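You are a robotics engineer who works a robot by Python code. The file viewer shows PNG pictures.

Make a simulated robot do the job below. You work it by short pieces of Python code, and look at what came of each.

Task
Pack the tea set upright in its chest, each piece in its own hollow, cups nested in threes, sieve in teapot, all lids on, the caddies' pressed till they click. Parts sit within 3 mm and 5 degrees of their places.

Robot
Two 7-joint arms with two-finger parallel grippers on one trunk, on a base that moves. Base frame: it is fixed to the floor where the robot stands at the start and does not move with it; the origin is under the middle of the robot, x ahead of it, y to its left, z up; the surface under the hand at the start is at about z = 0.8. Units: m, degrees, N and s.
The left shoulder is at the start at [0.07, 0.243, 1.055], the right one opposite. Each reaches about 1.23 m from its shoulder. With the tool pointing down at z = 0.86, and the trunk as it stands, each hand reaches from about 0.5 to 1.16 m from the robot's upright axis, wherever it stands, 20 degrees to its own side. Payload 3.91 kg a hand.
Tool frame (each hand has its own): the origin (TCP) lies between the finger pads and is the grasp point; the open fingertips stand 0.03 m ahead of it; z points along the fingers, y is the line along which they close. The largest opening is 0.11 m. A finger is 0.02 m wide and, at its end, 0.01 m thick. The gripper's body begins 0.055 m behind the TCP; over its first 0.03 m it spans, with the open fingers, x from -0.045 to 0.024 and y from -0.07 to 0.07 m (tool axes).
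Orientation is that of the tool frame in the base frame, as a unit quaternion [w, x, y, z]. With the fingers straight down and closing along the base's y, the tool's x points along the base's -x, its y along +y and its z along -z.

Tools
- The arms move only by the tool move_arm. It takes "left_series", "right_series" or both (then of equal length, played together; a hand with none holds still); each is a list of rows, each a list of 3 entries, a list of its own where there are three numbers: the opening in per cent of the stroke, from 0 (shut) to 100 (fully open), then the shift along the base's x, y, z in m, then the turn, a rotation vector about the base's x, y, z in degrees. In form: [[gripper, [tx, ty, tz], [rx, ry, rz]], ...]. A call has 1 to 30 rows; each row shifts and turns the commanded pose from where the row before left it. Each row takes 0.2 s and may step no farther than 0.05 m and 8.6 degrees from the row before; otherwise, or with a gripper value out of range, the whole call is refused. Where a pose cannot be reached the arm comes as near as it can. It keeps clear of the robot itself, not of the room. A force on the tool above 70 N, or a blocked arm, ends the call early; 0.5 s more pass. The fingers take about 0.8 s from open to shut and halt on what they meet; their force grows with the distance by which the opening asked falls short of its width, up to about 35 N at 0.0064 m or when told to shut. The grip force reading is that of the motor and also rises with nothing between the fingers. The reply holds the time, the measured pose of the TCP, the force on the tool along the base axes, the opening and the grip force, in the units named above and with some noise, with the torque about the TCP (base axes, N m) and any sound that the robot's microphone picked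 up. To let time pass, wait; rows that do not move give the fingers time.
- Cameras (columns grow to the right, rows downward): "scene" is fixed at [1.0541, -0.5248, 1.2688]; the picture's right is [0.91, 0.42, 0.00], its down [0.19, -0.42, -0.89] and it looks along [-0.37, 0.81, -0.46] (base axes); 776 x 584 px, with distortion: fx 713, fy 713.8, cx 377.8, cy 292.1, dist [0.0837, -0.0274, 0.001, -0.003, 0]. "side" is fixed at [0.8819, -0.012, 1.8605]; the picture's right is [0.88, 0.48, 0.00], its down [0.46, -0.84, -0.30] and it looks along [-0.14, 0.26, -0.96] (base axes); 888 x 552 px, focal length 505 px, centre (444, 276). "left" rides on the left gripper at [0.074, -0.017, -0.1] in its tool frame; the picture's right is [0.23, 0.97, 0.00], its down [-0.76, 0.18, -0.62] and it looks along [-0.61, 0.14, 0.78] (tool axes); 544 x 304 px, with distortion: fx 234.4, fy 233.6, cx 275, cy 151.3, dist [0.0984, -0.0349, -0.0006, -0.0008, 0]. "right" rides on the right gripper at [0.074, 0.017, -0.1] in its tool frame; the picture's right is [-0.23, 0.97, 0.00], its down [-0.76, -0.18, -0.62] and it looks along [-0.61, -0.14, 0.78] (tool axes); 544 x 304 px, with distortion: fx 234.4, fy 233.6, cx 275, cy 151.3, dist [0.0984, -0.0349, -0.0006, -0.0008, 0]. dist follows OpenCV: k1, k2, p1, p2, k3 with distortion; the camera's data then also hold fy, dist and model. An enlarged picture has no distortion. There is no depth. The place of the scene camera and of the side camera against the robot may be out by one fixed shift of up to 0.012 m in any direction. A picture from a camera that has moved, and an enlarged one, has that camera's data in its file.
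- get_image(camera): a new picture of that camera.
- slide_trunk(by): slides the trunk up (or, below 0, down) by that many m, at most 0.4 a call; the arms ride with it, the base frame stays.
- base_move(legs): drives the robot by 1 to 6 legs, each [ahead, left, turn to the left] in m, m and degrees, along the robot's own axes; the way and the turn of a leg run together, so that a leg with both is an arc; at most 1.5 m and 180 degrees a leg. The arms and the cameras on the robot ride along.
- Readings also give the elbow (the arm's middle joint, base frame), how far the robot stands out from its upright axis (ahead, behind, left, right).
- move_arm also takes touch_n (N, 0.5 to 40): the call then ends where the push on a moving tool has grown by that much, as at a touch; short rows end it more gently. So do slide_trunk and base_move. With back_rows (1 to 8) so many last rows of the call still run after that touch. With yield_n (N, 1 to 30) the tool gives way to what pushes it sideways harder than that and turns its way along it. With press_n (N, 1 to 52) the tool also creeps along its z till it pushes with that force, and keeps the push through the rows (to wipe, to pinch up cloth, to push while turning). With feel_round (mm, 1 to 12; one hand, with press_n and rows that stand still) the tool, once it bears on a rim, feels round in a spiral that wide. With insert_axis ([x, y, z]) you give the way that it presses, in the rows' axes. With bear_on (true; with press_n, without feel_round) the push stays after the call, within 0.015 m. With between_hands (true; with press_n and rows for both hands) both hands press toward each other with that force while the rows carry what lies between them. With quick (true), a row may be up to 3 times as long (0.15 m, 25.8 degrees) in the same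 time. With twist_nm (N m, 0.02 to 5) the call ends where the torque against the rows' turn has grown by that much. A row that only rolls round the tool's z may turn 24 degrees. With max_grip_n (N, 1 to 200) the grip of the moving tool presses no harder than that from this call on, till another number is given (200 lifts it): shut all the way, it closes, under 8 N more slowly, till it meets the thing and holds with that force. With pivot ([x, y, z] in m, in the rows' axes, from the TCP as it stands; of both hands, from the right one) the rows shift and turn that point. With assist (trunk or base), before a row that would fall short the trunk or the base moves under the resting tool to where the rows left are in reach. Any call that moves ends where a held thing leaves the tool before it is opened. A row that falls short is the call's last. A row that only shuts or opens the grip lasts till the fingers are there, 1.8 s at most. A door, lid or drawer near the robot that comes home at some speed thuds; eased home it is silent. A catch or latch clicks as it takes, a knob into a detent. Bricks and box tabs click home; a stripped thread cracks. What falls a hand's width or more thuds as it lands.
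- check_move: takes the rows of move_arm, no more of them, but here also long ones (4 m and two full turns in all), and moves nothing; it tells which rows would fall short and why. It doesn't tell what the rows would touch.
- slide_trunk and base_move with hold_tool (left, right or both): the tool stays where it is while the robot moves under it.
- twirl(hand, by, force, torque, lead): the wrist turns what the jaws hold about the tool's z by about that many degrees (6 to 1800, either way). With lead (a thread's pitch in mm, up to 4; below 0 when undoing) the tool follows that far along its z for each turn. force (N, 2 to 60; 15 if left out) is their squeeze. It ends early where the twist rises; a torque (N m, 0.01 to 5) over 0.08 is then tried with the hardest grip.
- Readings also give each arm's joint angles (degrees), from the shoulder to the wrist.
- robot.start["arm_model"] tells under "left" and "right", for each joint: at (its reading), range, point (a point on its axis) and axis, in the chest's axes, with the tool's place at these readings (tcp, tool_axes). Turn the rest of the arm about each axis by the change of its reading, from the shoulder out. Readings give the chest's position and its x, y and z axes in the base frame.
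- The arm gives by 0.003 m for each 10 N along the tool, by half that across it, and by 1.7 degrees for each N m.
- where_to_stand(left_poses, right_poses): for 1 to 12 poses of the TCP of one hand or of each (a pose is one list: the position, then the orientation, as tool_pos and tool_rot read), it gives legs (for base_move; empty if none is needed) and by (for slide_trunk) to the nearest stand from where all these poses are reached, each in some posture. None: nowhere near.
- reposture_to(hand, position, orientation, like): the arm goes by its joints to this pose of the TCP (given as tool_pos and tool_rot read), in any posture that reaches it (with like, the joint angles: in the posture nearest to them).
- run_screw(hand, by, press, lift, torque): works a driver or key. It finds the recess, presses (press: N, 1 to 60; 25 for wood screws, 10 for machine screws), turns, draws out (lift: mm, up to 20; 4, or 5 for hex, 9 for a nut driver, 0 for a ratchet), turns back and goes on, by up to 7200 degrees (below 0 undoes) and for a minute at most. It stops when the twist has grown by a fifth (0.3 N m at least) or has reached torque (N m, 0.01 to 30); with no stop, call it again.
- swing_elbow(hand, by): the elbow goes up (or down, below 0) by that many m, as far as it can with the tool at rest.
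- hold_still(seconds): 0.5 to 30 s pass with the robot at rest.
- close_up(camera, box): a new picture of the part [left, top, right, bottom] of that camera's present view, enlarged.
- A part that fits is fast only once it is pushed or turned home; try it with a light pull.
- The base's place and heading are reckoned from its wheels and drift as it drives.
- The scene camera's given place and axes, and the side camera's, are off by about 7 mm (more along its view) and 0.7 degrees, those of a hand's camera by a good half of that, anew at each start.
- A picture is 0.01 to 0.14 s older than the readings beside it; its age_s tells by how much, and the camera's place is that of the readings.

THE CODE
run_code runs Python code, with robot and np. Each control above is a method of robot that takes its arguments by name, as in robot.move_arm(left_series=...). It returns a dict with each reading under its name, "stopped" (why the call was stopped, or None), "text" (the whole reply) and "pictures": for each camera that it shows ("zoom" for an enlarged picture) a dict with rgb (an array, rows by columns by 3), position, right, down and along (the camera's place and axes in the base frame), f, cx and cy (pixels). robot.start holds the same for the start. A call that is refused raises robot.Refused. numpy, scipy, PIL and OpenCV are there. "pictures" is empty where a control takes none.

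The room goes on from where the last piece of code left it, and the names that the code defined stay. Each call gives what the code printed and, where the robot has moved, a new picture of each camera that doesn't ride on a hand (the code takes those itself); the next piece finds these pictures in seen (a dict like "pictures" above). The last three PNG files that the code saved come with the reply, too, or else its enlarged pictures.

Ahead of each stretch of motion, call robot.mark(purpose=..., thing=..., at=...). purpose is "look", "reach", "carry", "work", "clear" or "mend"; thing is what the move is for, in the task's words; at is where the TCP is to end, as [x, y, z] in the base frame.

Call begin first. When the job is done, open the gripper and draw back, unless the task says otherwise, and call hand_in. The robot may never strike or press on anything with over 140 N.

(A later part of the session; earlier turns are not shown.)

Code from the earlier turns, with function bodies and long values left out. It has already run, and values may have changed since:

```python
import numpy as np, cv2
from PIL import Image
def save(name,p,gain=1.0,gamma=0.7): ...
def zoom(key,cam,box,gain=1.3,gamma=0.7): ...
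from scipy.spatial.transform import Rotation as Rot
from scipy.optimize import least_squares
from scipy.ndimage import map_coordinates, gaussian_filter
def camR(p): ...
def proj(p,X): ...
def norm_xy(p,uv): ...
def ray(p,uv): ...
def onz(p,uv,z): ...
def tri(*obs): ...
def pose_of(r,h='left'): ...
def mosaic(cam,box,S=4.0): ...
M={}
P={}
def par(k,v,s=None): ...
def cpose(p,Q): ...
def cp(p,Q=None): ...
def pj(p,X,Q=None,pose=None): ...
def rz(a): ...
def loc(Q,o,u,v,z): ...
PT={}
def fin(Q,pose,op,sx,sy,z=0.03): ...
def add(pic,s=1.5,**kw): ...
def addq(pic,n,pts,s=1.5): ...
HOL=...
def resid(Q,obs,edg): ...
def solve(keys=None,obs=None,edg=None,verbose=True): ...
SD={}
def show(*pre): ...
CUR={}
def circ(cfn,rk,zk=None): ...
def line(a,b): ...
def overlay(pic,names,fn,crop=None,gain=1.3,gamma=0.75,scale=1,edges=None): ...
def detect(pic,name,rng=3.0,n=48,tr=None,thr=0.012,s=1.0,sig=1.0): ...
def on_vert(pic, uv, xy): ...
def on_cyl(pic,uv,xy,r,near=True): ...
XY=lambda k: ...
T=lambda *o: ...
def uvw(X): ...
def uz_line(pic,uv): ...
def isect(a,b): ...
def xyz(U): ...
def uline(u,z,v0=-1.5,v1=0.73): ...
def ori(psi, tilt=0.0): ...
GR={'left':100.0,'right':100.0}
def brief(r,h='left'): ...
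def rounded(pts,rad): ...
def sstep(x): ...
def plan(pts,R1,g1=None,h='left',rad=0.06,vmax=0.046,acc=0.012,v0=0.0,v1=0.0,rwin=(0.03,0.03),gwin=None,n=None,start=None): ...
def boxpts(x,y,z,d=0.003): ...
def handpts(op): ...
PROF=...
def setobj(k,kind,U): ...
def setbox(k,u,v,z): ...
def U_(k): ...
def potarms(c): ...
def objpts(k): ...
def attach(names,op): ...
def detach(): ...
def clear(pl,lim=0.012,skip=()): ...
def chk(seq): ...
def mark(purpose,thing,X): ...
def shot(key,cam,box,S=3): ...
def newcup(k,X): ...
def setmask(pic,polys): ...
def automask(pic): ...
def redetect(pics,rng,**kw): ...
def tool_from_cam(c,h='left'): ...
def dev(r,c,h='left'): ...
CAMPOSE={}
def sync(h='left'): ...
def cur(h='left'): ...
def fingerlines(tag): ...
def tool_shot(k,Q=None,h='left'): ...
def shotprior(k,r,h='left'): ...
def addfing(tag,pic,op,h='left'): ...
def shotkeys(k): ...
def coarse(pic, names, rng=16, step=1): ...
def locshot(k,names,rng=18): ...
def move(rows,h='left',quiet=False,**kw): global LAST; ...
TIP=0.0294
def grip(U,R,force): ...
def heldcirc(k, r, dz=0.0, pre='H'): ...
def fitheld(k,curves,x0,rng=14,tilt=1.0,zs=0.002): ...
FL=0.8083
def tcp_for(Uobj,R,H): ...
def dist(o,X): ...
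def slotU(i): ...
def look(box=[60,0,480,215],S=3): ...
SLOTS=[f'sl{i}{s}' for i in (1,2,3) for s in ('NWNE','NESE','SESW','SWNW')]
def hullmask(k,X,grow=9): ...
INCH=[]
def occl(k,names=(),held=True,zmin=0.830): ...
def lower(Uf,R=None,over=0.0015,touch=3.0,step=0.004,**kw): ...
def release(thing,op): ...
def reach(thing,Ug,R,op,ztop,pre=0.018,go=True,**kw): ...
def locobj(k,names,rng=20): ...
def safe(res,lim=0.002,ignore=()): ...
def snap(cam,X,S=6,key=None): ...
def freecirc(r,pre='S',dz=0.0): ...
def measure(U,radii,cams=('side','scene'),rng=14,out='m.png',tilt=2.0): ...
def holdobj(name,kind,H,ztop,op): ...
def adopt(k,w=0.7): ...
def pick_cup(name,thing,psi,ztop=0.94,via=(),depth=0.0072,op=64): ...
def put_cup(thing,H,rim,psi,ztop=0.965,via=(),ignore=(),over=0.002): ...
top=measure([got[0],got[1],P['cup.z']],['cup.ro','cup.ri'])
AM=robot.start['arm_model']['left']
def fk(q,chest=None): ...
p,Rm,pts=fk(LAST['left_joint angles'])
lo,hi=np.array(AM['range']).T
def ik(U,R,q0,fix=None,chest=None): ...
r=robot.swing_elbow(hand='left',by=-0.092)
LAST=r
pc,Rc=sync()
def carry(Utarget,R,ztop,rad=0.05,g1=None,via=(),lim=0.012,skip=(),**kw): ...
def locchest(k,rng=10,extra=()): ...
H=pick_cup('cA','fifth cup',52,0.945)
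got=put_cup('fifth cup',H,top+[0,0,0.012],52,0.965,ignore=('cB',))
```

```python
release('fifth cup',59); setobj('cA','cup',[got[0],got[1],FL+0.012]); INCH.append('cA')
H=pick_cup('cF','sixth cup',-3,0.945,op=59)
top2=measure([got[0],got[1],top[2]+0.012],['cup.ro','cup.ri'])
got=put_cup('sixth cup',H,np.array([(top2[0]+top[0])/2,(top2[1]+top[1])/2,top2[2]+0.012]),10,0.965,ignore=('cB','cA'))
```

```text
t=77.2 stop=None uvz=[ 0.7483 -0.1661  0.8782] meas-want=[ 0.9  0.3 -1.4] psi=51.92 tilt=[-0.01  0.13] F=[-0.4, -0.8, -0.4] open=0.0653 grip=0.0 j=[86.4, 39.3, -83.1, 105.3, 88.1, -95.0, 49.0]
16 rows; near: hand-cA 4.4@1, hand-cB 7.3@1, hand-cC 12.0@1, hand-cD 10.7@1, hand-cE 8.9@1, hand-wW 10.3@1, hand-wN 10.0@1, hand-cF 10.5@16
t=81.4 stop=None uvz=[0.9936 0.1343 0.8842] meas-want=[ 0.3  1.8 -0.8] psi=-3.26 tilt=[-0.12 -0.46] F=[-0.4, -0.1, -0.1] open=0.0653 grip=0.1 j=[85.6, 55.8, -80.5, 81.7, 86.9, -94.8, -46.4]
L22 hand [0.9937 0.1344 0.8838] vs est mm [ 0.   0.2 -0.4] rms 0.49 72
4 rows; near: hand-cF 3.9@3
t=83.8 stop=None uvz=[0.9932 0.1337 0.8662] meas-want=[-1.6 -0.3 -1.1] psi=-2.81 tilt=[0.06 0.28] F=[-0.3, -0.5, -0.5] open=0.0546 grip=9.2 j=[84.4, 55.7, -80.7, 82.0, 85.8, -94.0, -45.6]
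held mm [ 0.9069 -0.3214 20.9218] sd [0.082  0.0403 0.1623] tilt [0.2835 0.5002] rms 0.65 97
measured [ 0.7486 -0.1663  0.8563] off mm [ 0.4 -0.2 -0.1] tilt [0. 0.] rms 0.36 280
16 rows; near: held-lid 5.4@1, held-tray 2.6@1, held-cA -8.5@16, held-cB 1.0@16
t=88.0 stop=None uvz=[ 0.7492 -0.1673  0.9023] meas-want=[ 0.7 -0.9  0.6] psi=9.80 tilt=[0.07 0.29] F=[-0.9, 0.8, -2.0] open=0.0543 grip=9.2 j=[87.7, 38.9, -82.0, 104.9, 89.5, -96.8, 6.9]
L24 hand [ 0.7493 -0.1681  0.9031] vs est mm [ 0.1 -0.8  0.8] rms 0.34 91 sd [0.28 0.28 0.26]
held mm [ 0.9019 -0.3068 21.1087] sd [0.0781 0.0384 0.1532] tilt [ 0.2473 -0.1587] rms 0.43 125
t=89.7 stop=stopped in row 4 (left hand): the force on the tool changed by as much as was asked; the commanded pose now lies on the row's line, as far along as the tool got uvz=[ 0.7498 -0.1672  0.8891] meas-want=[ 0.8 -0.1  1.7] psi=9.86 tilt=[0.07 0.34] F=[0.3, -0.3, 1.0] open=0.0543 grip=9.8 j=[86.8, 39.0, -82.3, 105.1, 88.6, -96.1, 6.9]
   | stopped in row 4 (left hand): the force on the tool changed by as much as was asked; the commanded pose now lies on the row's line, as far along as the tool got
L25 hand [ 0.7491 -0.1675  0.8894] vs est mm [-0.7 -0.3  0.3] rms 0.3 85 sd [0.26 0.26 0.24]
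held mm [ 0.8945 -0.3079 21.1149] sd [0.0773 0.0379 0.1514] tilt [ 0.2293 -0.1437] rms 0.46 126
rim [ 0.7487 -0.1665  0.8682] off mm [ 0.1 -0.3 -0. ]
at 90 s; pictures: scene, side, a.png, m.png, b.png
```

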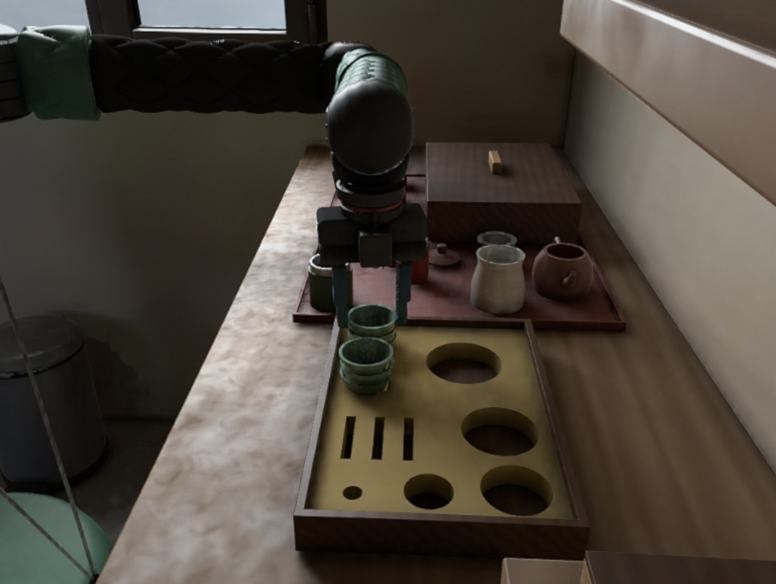

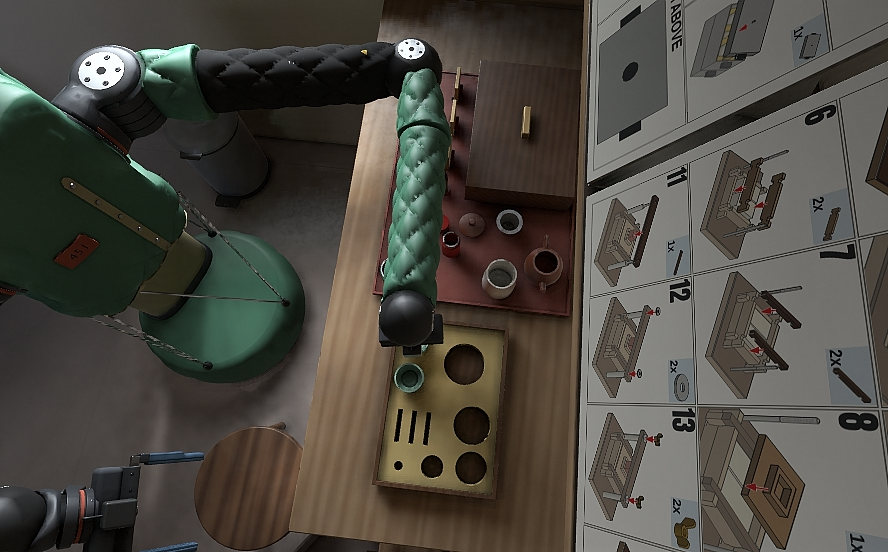

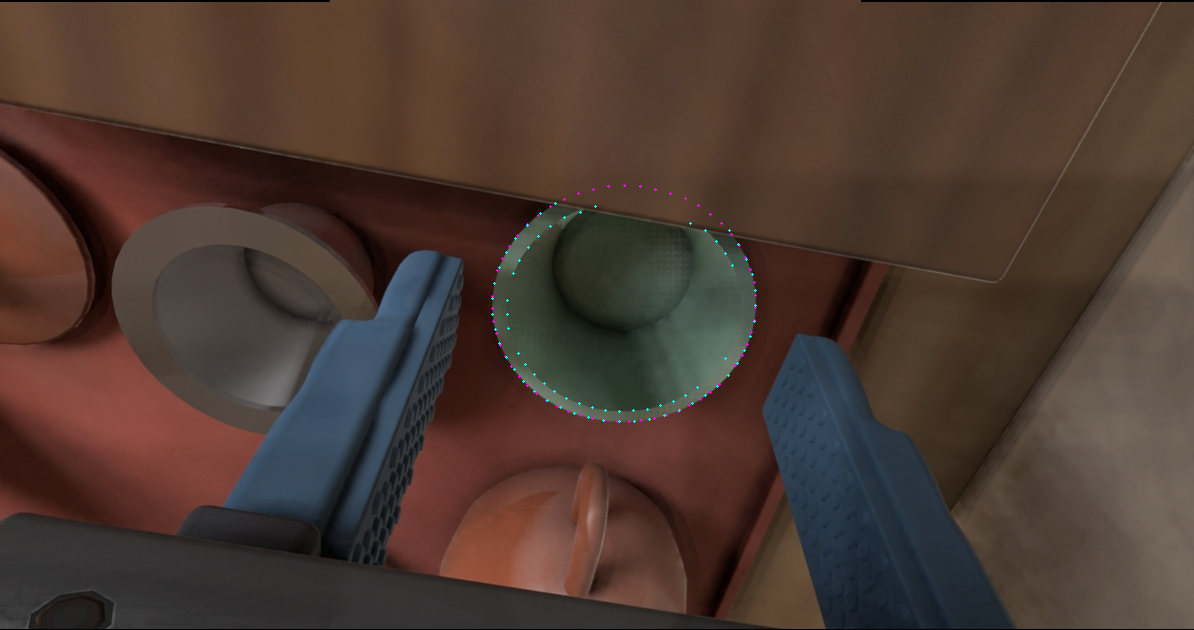

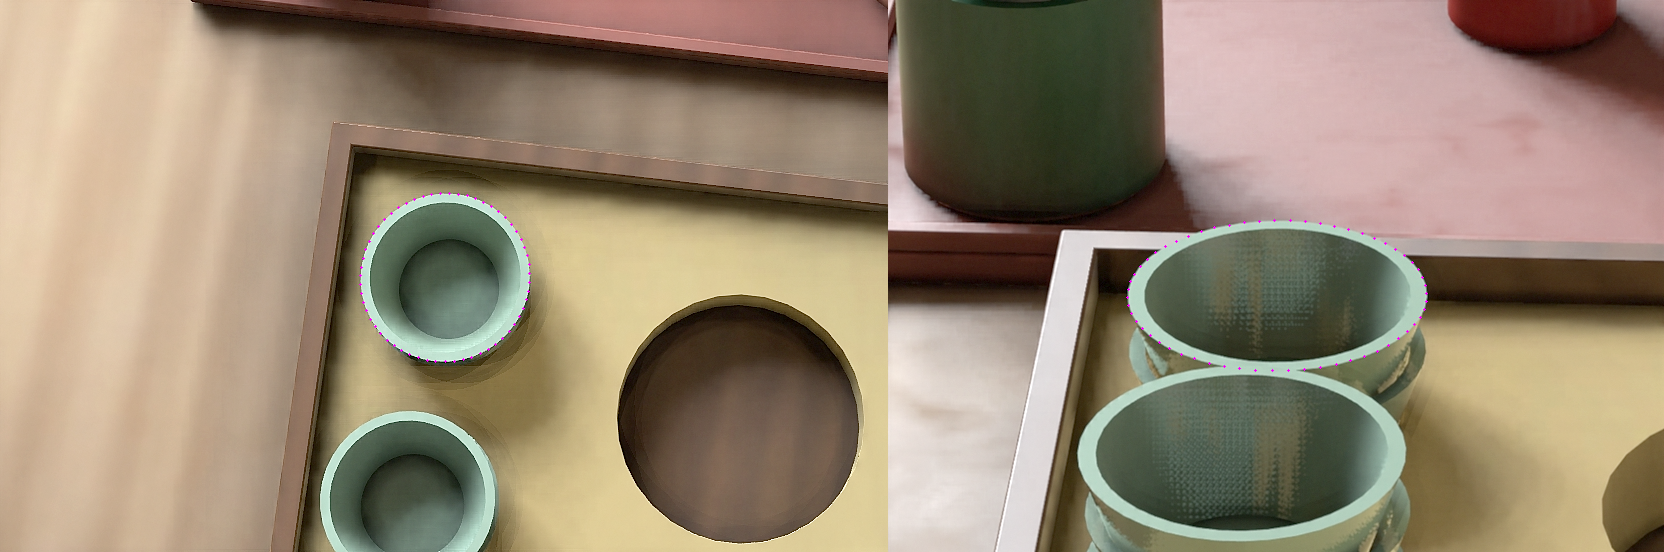

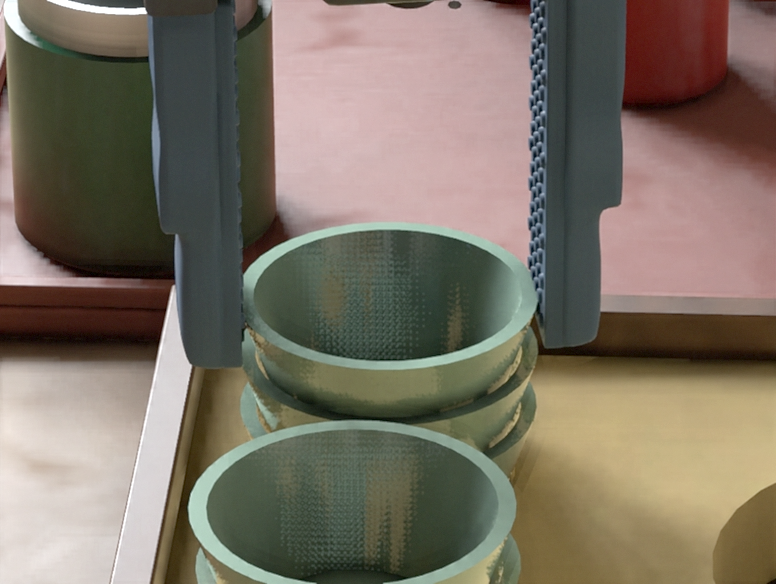

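```python
release('sixth cup',60); setobj('cF','cup',[got[0],got[1],FL+0.024]); INCH.append('cF')
def rings(k,prof,c):
    out=[]
    for z,r in prof:
        def fn(Q,t,z=z,r=r): return np.stack([c[0]+r*np.cos(t),c[1]+r*np.sin(t),np.full(len(t),FL+z)],1)
        fn.closed=True; out.append(fn)
    return out
def carve(k,c,ys,side,x0):
    p=M[k]; g=gaussian_filter(p['rgb'].astype(float),(1.5,1.2,0),order=(0,1,0)); g=np.linalg.norm(g,axis=2); pts=[]
    for y in ys:
        a,b=x0(y); j=a+int(np.argmax(g[y,a:b])); pts.append((j,y))
    return pts
for nm in ('jug','pot'):
    X=PT[nm](P); snap('scene',[X[0],X[1],0.84],key='sc_'+nm)
    im=overlay('sc_'+nm,[],None,gain=1.6,gamma=0.65)
    for z,r in PROF[nm]:
        q=cp(M['sc_'+nm]); d=(X-q['position'])[:2]; d/=np.linalg.norm(d); n=np.array([d[1],-d[0]])
        for s in (1,-1):
            u,v=pj(M['sc_'+nm],[X[0]+s*r*n[0],X[1]+s*r*n[1],FL+z],P)[0]; cv2.circle(im,(int(u),int(v)),2,(255,0,255),-1)
    Image.fromarray(cv2.resize(im,None,fx=1.5,fy=1.5,interpolation=cv2.INTER_CUBIC)).save(nm+'.png')
```

```text
t=90.2 stop=None uvz=[ 0.749  -0.1674  0.8891] meas-want=[-1.   0.  -0.6] psi=10.35 tilt=[-0.01  0.41] F=[0.4, 0.6, -0.3] open=0.0656 grip=0.1 j=[86.8, 39.1, -82.3, 105.2, 88.6, -96.2, 7.5]
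at 90 s; pictures: scene, side, jug.png, pot.png
```

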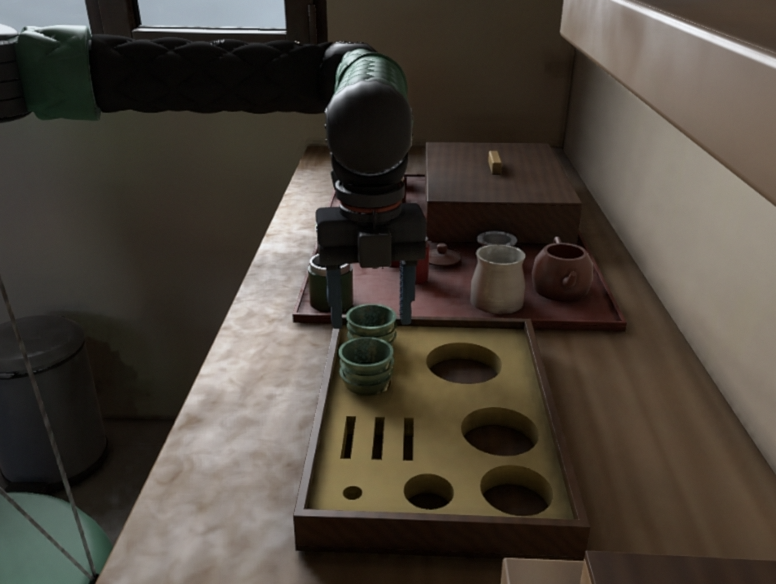

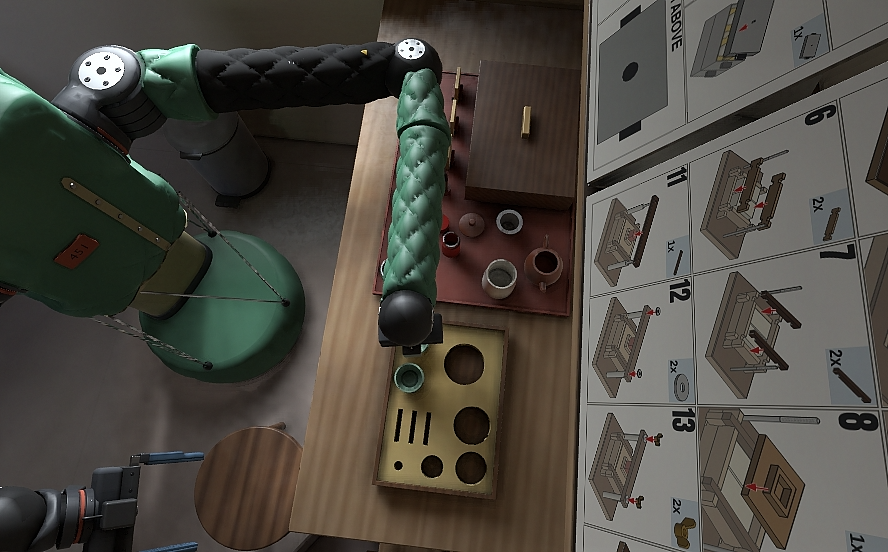

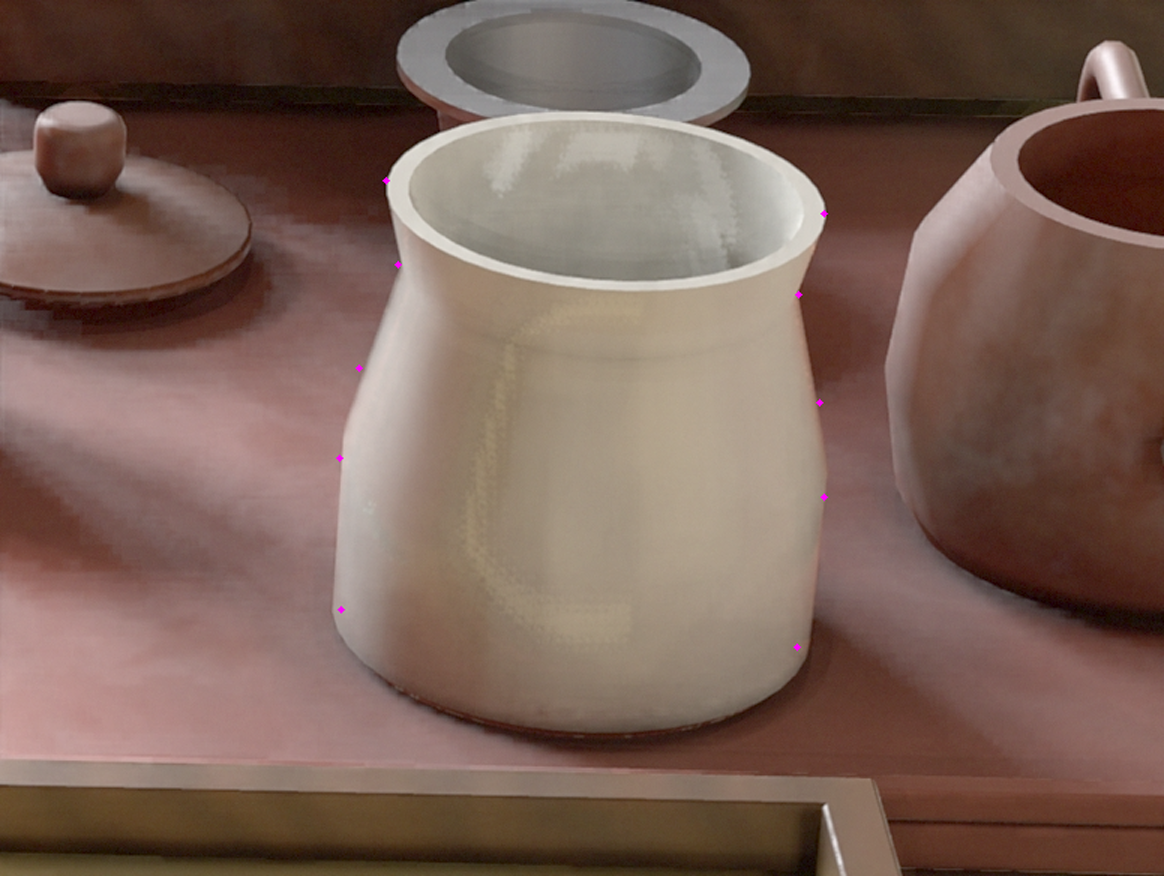

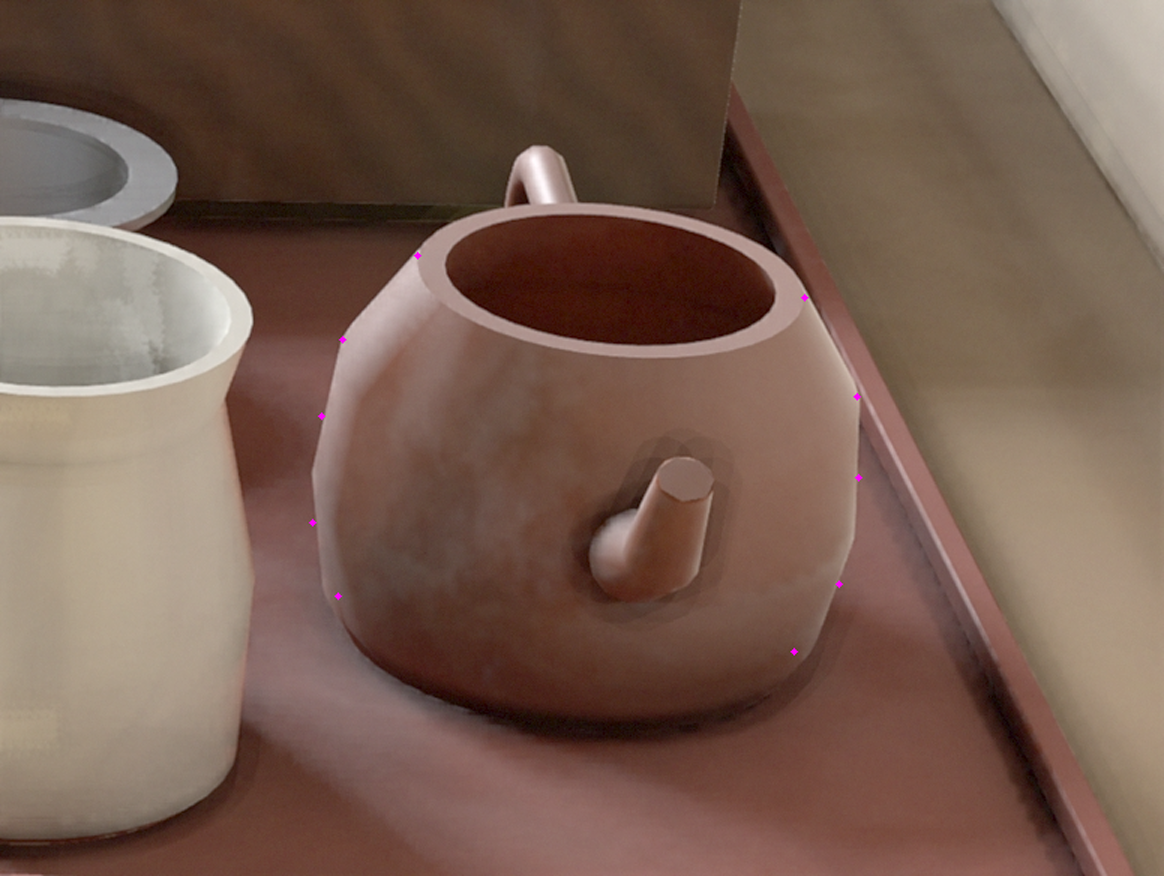

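```python
PROF['jug']=[(0,.0347),(.030,.0347),(.057,.028),(.070,.031)]; PROF['pot']=[(0,.036),(.020,.0397),(.043,.0375),(.058,.028)]
for nm in ('jug','pot'): setobj(nm,nm,[*U_(nm)[:2],FL])
def pick_rev(name,kind,thing,psi,tipz,op,force,width,ztop=0.945,via=(),names=None,pre=None,radii=None,lim=0.0015):
    c=U_(name); Ug=np.array([c[0],c[1],tipz+TIP]); pre=pre if pre is not None else c[2]+0.010-tipz
    pl=reach(thing,Ug,ori(psi),op,ztop,pre=pre,go=False,rad=0.045,via=via); safe(clear(pl),lim)
    mark('reach',thing,xyz(Ug)); move(pl['rows'])
    names=names or [name+'o',name+'i']
    k=look(); E,ok=locobj(k,names); overlay(k,names[:1],'a.png',gain=1.1,gamma=0.9,edges=E)
    assert ok,'not where expected'
    adopt(k); r=grip(Ug,ori(psi),force); assert abs(r['left_opening']-width)<0.0035
    k=look([110,10,410,210]); hc=[heldcirc(k,x) for x in (radii or [kind+'.ro',kind+'.ri'])]; H,_=fitheld(k,hc,[0,0,Ug[2]-c[2]]); overlay(k,hc,'b.png',gain=1.1,gamma=0.9)
    holdobj(name,kind,H,PROF[kind][-1][0],width+0.0015); return H
H=pick_rev('jug','jug','jug',-8,0.8545,69,16,0.0605,0.955)
measure([got[0],got[1],top[2]+0.024],['cup.ro','cup.ri'],out=None)
```

```text
11 rows; near: hand-cA 6.6@1, hand-cF 4.9@1, hand-jug 11.6@11
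t=92.8 stop=None uvz=[ 0.9049 -0.0149  0.918 ] meas-want=[-0.7  0.2  1.6] psi=-7.98 tilt=[-0.04 -0.  ] F=[0.3, -0.5, 0.6] open=0.0755 grip=0.1 j=[88.6, 49.0, -80.9, 92.2, 89.1, -97.7, -33.6]
L26 hand [ 0.9038 -0.0149  0.9189] vs est mm [-1.1 -0.   0.9] rms 0.53 92
5 rows; near: 
t=95.4 stop=None uvz=[ 0.9049 -0.0146  0.8836] meas-want=[-0.5  1.5 -1.2] psi=-7.97 tilt=[-0.07 -0.15] F=[0.9, 0.7, 0.3] open=0.0612 grip=13.7 j=[86.1, 49.3, -81.1, 92.5, 87.5, -95.5, -33.8]
held mm [-0.7342 -0.3207  4.5523] sd [0.0695 0.0327 0.1128] tilt [-0.0674  0.5559] rms 0.77 123
measured [ 0.7479 -0.1664  0.8683] off mm [-0.8  0.1 -0.1] tilt [-0.  0.] rms 0.33 286
at 95 s; pictures: scene, side, a.png, b.png
```

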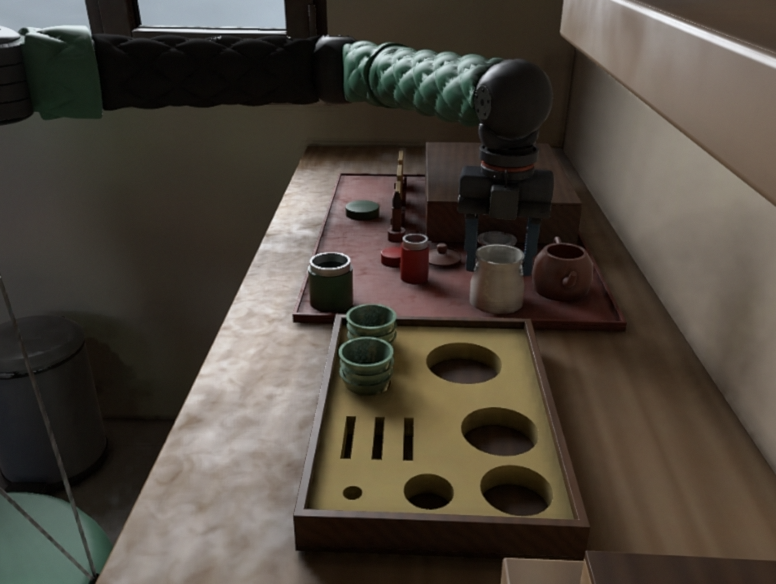

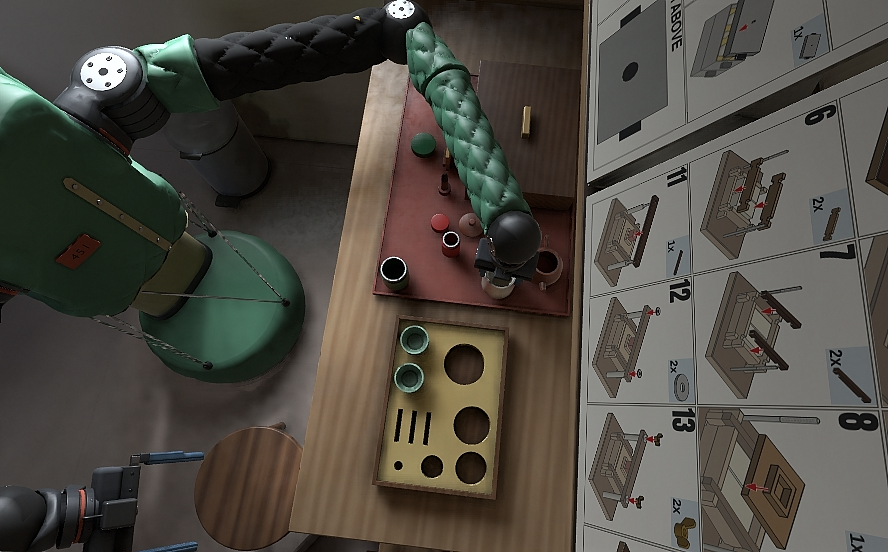

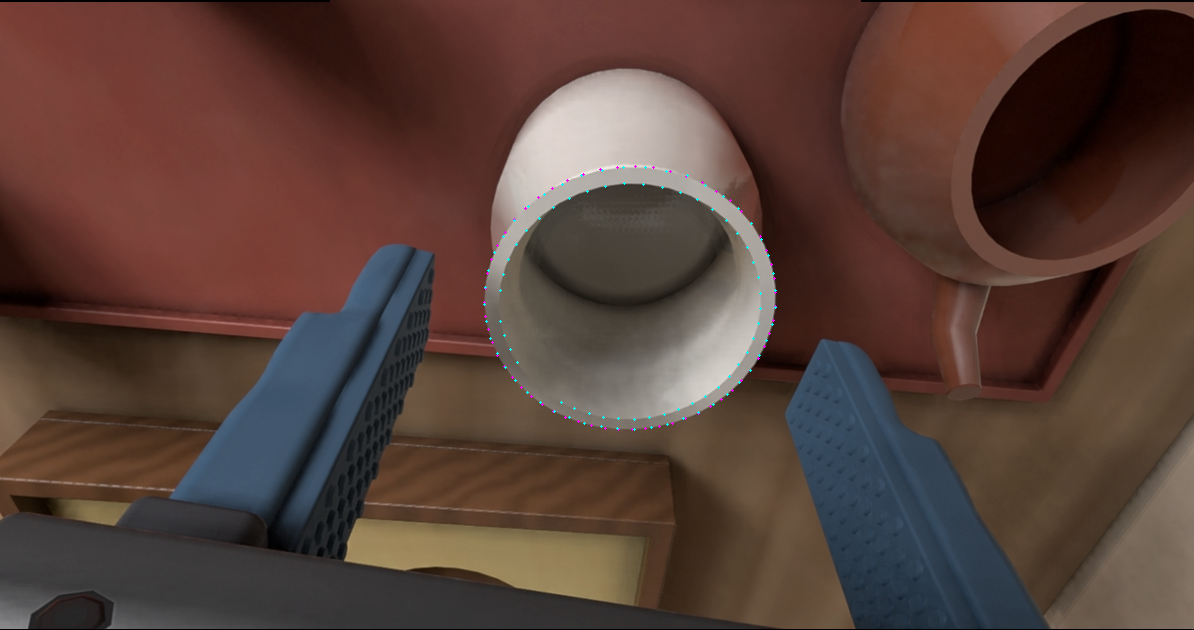

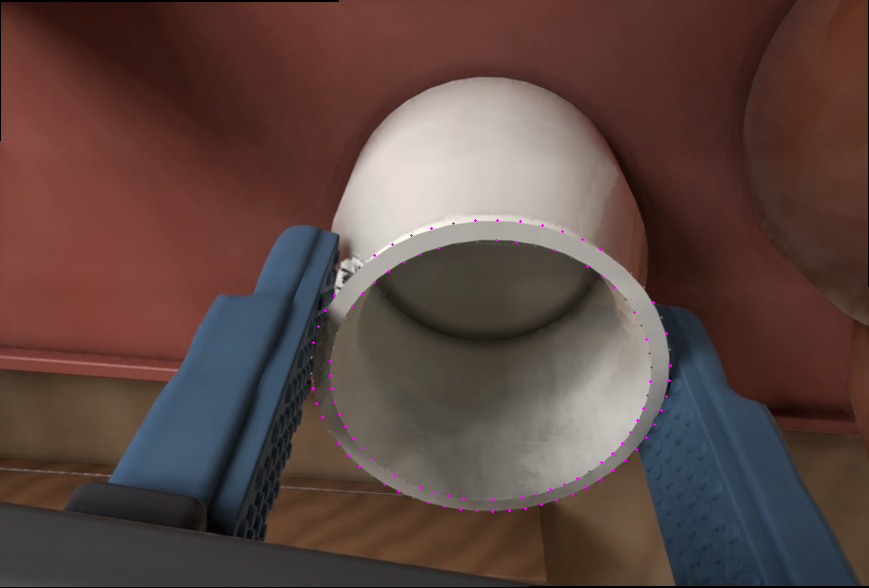

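```python
def arc_to(k,cam,half=70):
    p,R=tool_shot(k); d=R.inv().apply(cpose(M[cam],P)[0]-p); a=np.arctan2(d[1],d[0]); return [(a-np.radians(half),a+np.radians(half))]
def footfit(k,radii,rfoot,dz,H,Utgt,half=(55,70),out='b.png',sh=1.0):
    hc=[heldcirc(k,x) for x in radii]; H,E1=fitheld(k,hc,H); ft=heldcirc(k,rfoot,dz)
    p,R=tool_shot(k); ks=snap('scene',p+R.apply(H+[0,0,dz*0.7]))
    for r_ in (5,3,2):
        E=[e for n in hc for e in [detect(k,n,2,n=72)] if e]
        E+=[e for e in [detect(k,ft,r_,n=40,tr=arc_to(k,k,half[0]),s=sh),detect(ks,ft,r_+1,n=60,tr=arc_to(k,ks,half[1]),s=1.5)] if e]
        solve(['H.x','H.y','H.z','H.r0','H.r1'],[],E,False)
    H=np.array([P['H.'+a] for a in 'xyz']); foot=uvw(ft(P,np.linspace(0,2*np.pi,8,endpoint=False)).mean(0)); rim=uvw(p+R.apply(H))
    print('foot',foot,'off mm',((foot-Utgt)*1000).round(2),'rim-foot',((rim-foot)*1000).round(1),'res',[ (resid(P,[],[e]).mean().round(1),resid(P,[],[e]).std().round(1)) for e in E])
    a=overlay(ks,[ft]+hc[:1],None,gain=1.4,gamma=0.7,edges=E); Image.fromarray(a).save(out)
    return H,foot,rim,E
hj=U_('hjug'); R=ori(0); Uf=tcp_for([hj[0],hj[1],P['jug.z']],R,H)
pl=carry(Uf+[0,0,0.0219+0.005],R,0.945,rad=0.035,rwin=(0.05,0.05)); safe(clear(pl),0.0015,ignore=('tray',))
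mark('carry','jug',xyz(Uf)); move(pl['rows'])
k=look([0,0,544,215]); E=locchest(k); adopt(k)
H,foot,rim,E2=footfit(k,['jug.ro','jug.ri'],0.0347,0.0697,H,hj)
overlay(k,[],'a.png',gain=1.1,gamma=0.9,edges=E+E2);
```

```text
13 rows; near: held-tray 2.4@1, held-foam 4.5@13
t=98.9 stop=None uvz=[ 0.8791 -0.3123  0.9095] meas-want=[ 1.   0.6 -0.6] psi=-0.15 tilt=[0.14 0.02] F=[0.1, 0.0, -0.6] open=0.0612 grip=13.5 j=[89.1, 20.7, -82.0, 73.0, 86.5, -96.7, -17.0]
L28 hand [ 0.8799 -0.3124  0.9085] vs est mm [ 0.8 -0.1 -1. ] rms 0.26 259 sd [0.17 0.19 0.19]
held mm [-0.7366 -0.326   4.5409] sd [0.0695 0.032  0.1133] tilt [0.0197 0.5528] rms 0.73 125
foot [ 0.8797 -0.313   0.8343] off mm [1.18 0.24 4.06] rim-foot [-0.1 -0.2 69.7] res [(np.float64(1.0), np.float64(0.8)), (np.float64(-0.2), np.float64(0.3)), (np.float64(0.5), np.float64(0.6)), (np.float64(0.2), np.float64(0.5))]
at 99 s; pictures: scene, side, b.png, a.png
```

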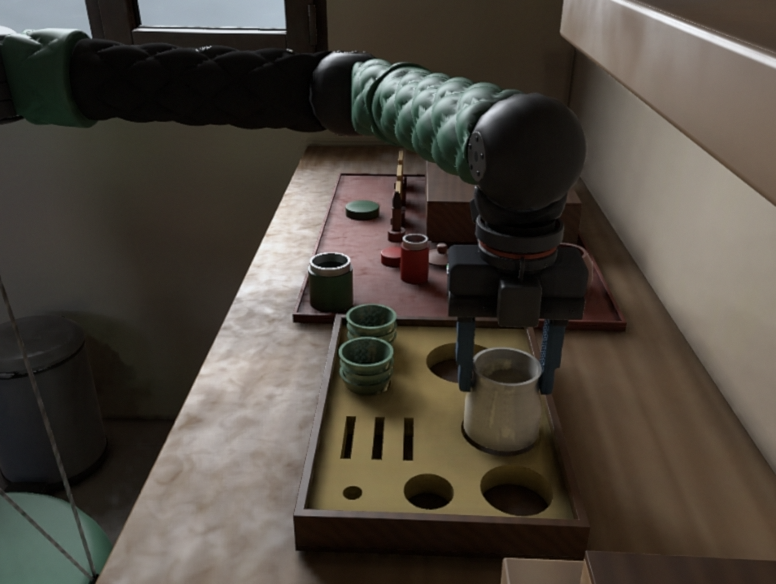

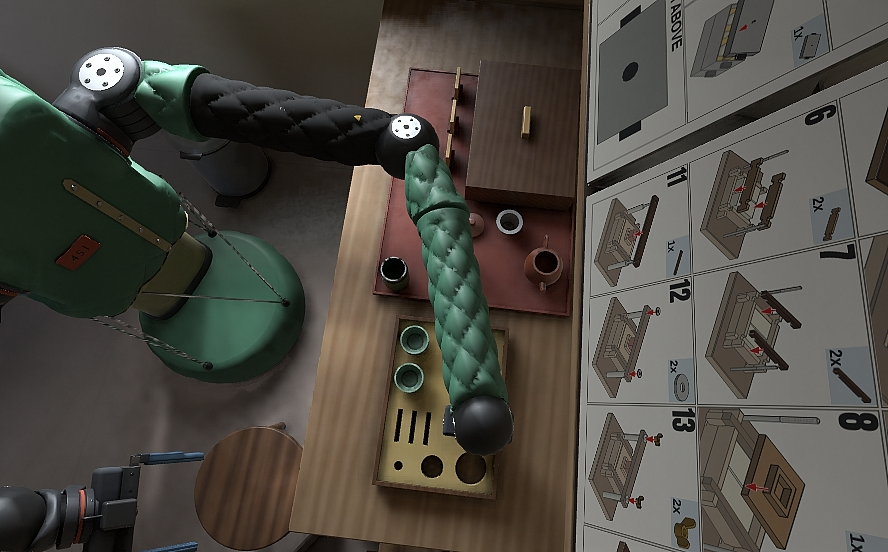

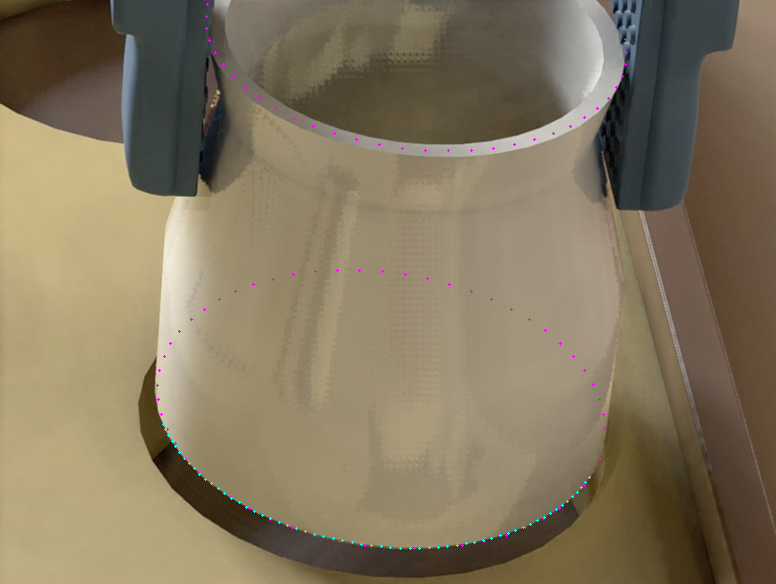

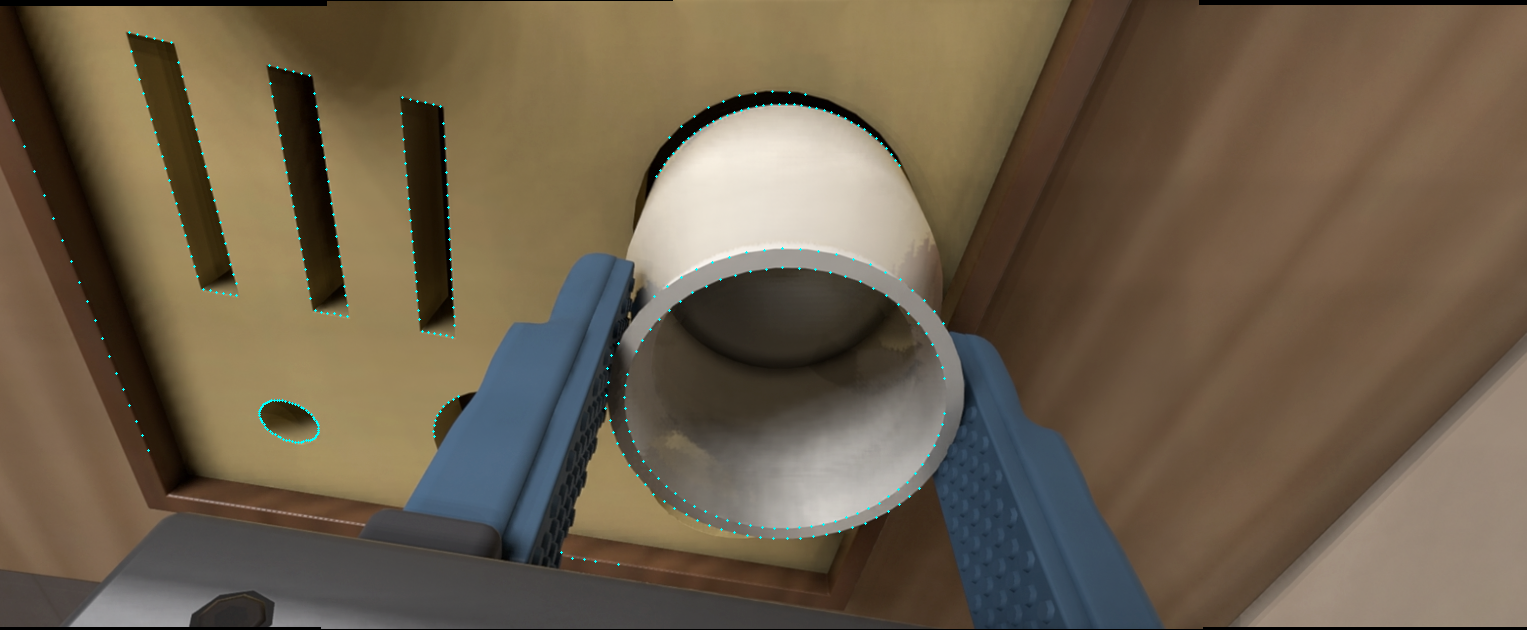

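```python
def insert(dxy,dz,over=0.002,touch=4.0,step=0.005,first=0.001,rv=(0,0,0),**kw):
    g=GR['left']; d=xyz([dxy[0],dxy[1],0]); tot=dz+over-first; n=max(1,int(np.ceil(tot/step)))
    rows=[[g,[float(d[0]),float(d[1]),-first],[float(x) for x in rv]]]+[[g,[0,0,float(-tot/n)],[0,0,0]]]*n
    return move(rows,touch_n=touch,**kw)
r=insert((hj-foot)[:2],foot[2]-FL)
k=look([0,0,544,215]); E=locchest(k); adopt(k); hc=[heldcirc(k,'jug.ro'),heldcirc(k,'jug.ri')]; H,_=fitheld(k,hc,H); p,R=tool_shot(k); got=uvw(p+R.apply(H)); print(got,(got-[hj[0],hj[1],P['jug.z']])*1000)
snap('scene',xyz([hj[0],hj[1],0.85])); save('b.png',M['sceneS'],1.4,0.7)
```

```text
t=101.1 stop=stopped in row 7 (left hand): the force on the tool changed by as much as was asked; the commanded pose now lies on the row's line, as far along as the tool got uvz=[ 0.8784 -0.3113  0.8831] meas-want=[-0.1  1.3  2.3] psi=-0.21 tilt=[0.12 0.06] F=[-0.3, -0.2, 0.1] open=0.0612 grip=13.9 j=[87.5, 21.0, -82.5, 73.6, 85.4, -95.2, -16.7]
   | stopped in row 7 (left hand): the force on the tool changed by as much as was asked; the commanded pose now lies on the row's line, as far along as the tool got
L29 hand [ 0.8784 -0.3115  0.8831] vs est mm [ 0.1 -0.2 -0.1] rms 0.26 244 sd [0.13 0.2  0.12]
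held mm [-0.7095 -0.3257  4.5263] sd [0.0673 0.0314 0.11  ] tilt [0.0069 0.4355] rms 0.7 127
[ 0.8781 -0.3122  0.8785] [-0.4144  1.0072  0.3213]
at 101 s; pictures: scene, side, b.png
```

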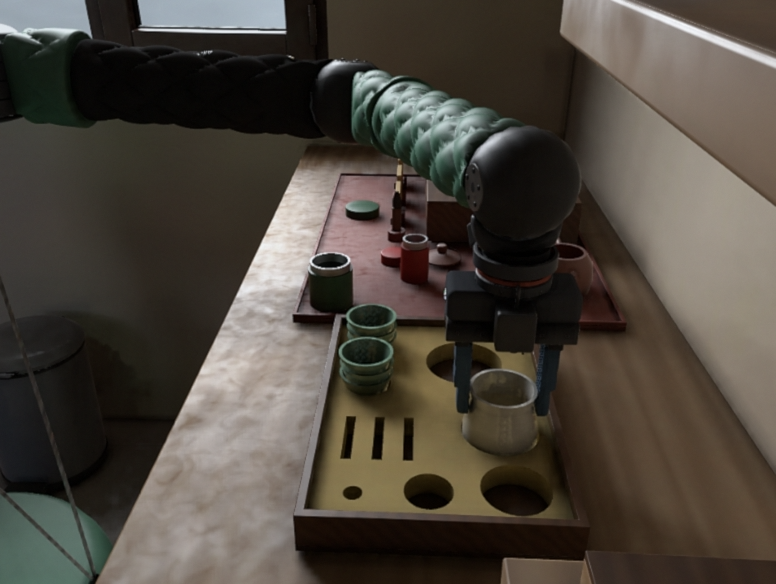

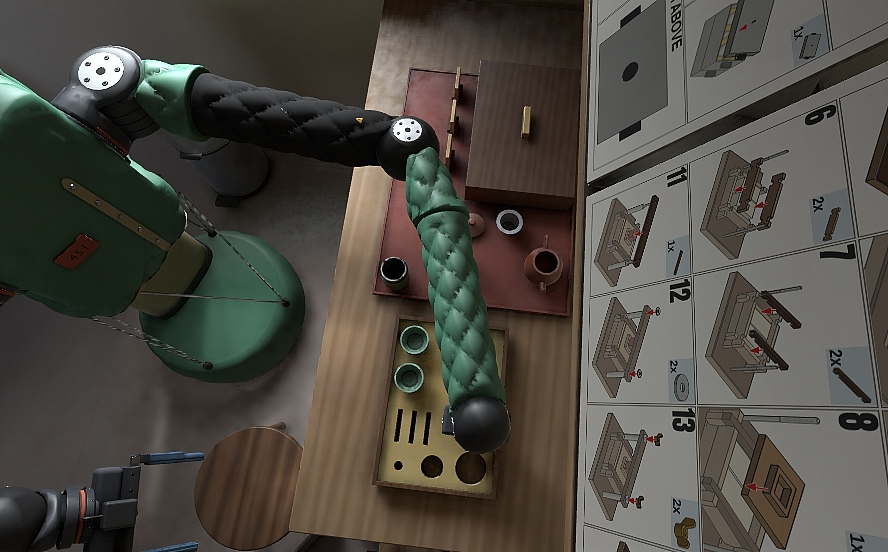

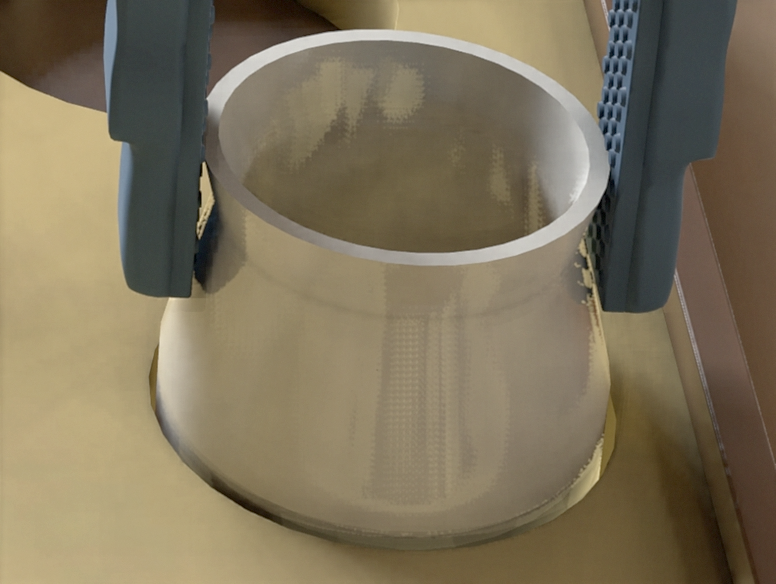

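```python
release('jug',66); setobj('jug','jug',[got[0],got[1],FL]); INCH.append('jug')
H=pick_rev('pot','pot','teapot',0,0.8355,84,22,0.077,0.945)
attach(['pot','handle','spout'],0.0785)
measure([hj[0],hj[1],P['jug.z']],['jug.ro','jug.ri'],out=None)
```

```text
t=101.9 stop=None uvz=[ 0.8786 -0.3114  0.8829] meas-want=[ 0.6  0.3 -0.7] psi=-0.18 tilt=[0.12 0.1 ] F=[-0.1, 0.3, 0.8] open=0.0721 grip=0.2 j=[87.5, 20.9, -82.6, 73.4, 85.4, -95.2, -16.9]
14 rows; near: hand-jug 4.8@2
t=105.6 stop=None uvz=[0.9946 0.025  0.9059] meas-want=[-1.8 -0.3  1.5] psi=-0.21 tilt=[ 0.19 -0.11] F=[-0.8, 0.5, -0.2] open=0.0922 grip=0.0 j=[87.0, 46.9, -79.7, 78.9, 86.1, -96.9, -37.4]
L30 hand [0.9936 0.0242 0.9069] vs est mm [-1.  -0.8  1. ] rms 0.43 84
5 rows; near: 
t=108.1 stop=None uvz=[0.9953 0.0248 0.8647] meas-want=[ 0.8 -1.  -0.6] psi=0.15 tilt=[-0.02 -0.03] F=[0.9, 0.3, 1.2] open=0.0783 grip=20.9 j=[85.5, 46.8, -81.5, 78.5, 85.8, -94.1, -37.3]
held mm [ 1.4904 -0.2129 -1.6622] sd [0.0644 0.0291 0.0957] tilt [0.1143 0.1101] rms 0.57 132
measured [ 0.8783 -0.3123  0.8783] off mm [-0.2  0.9  0.1] tilt [-0.   0.1] rms 0.57 284
at 108 s; pictures: scene, side, a.png, b.png
```

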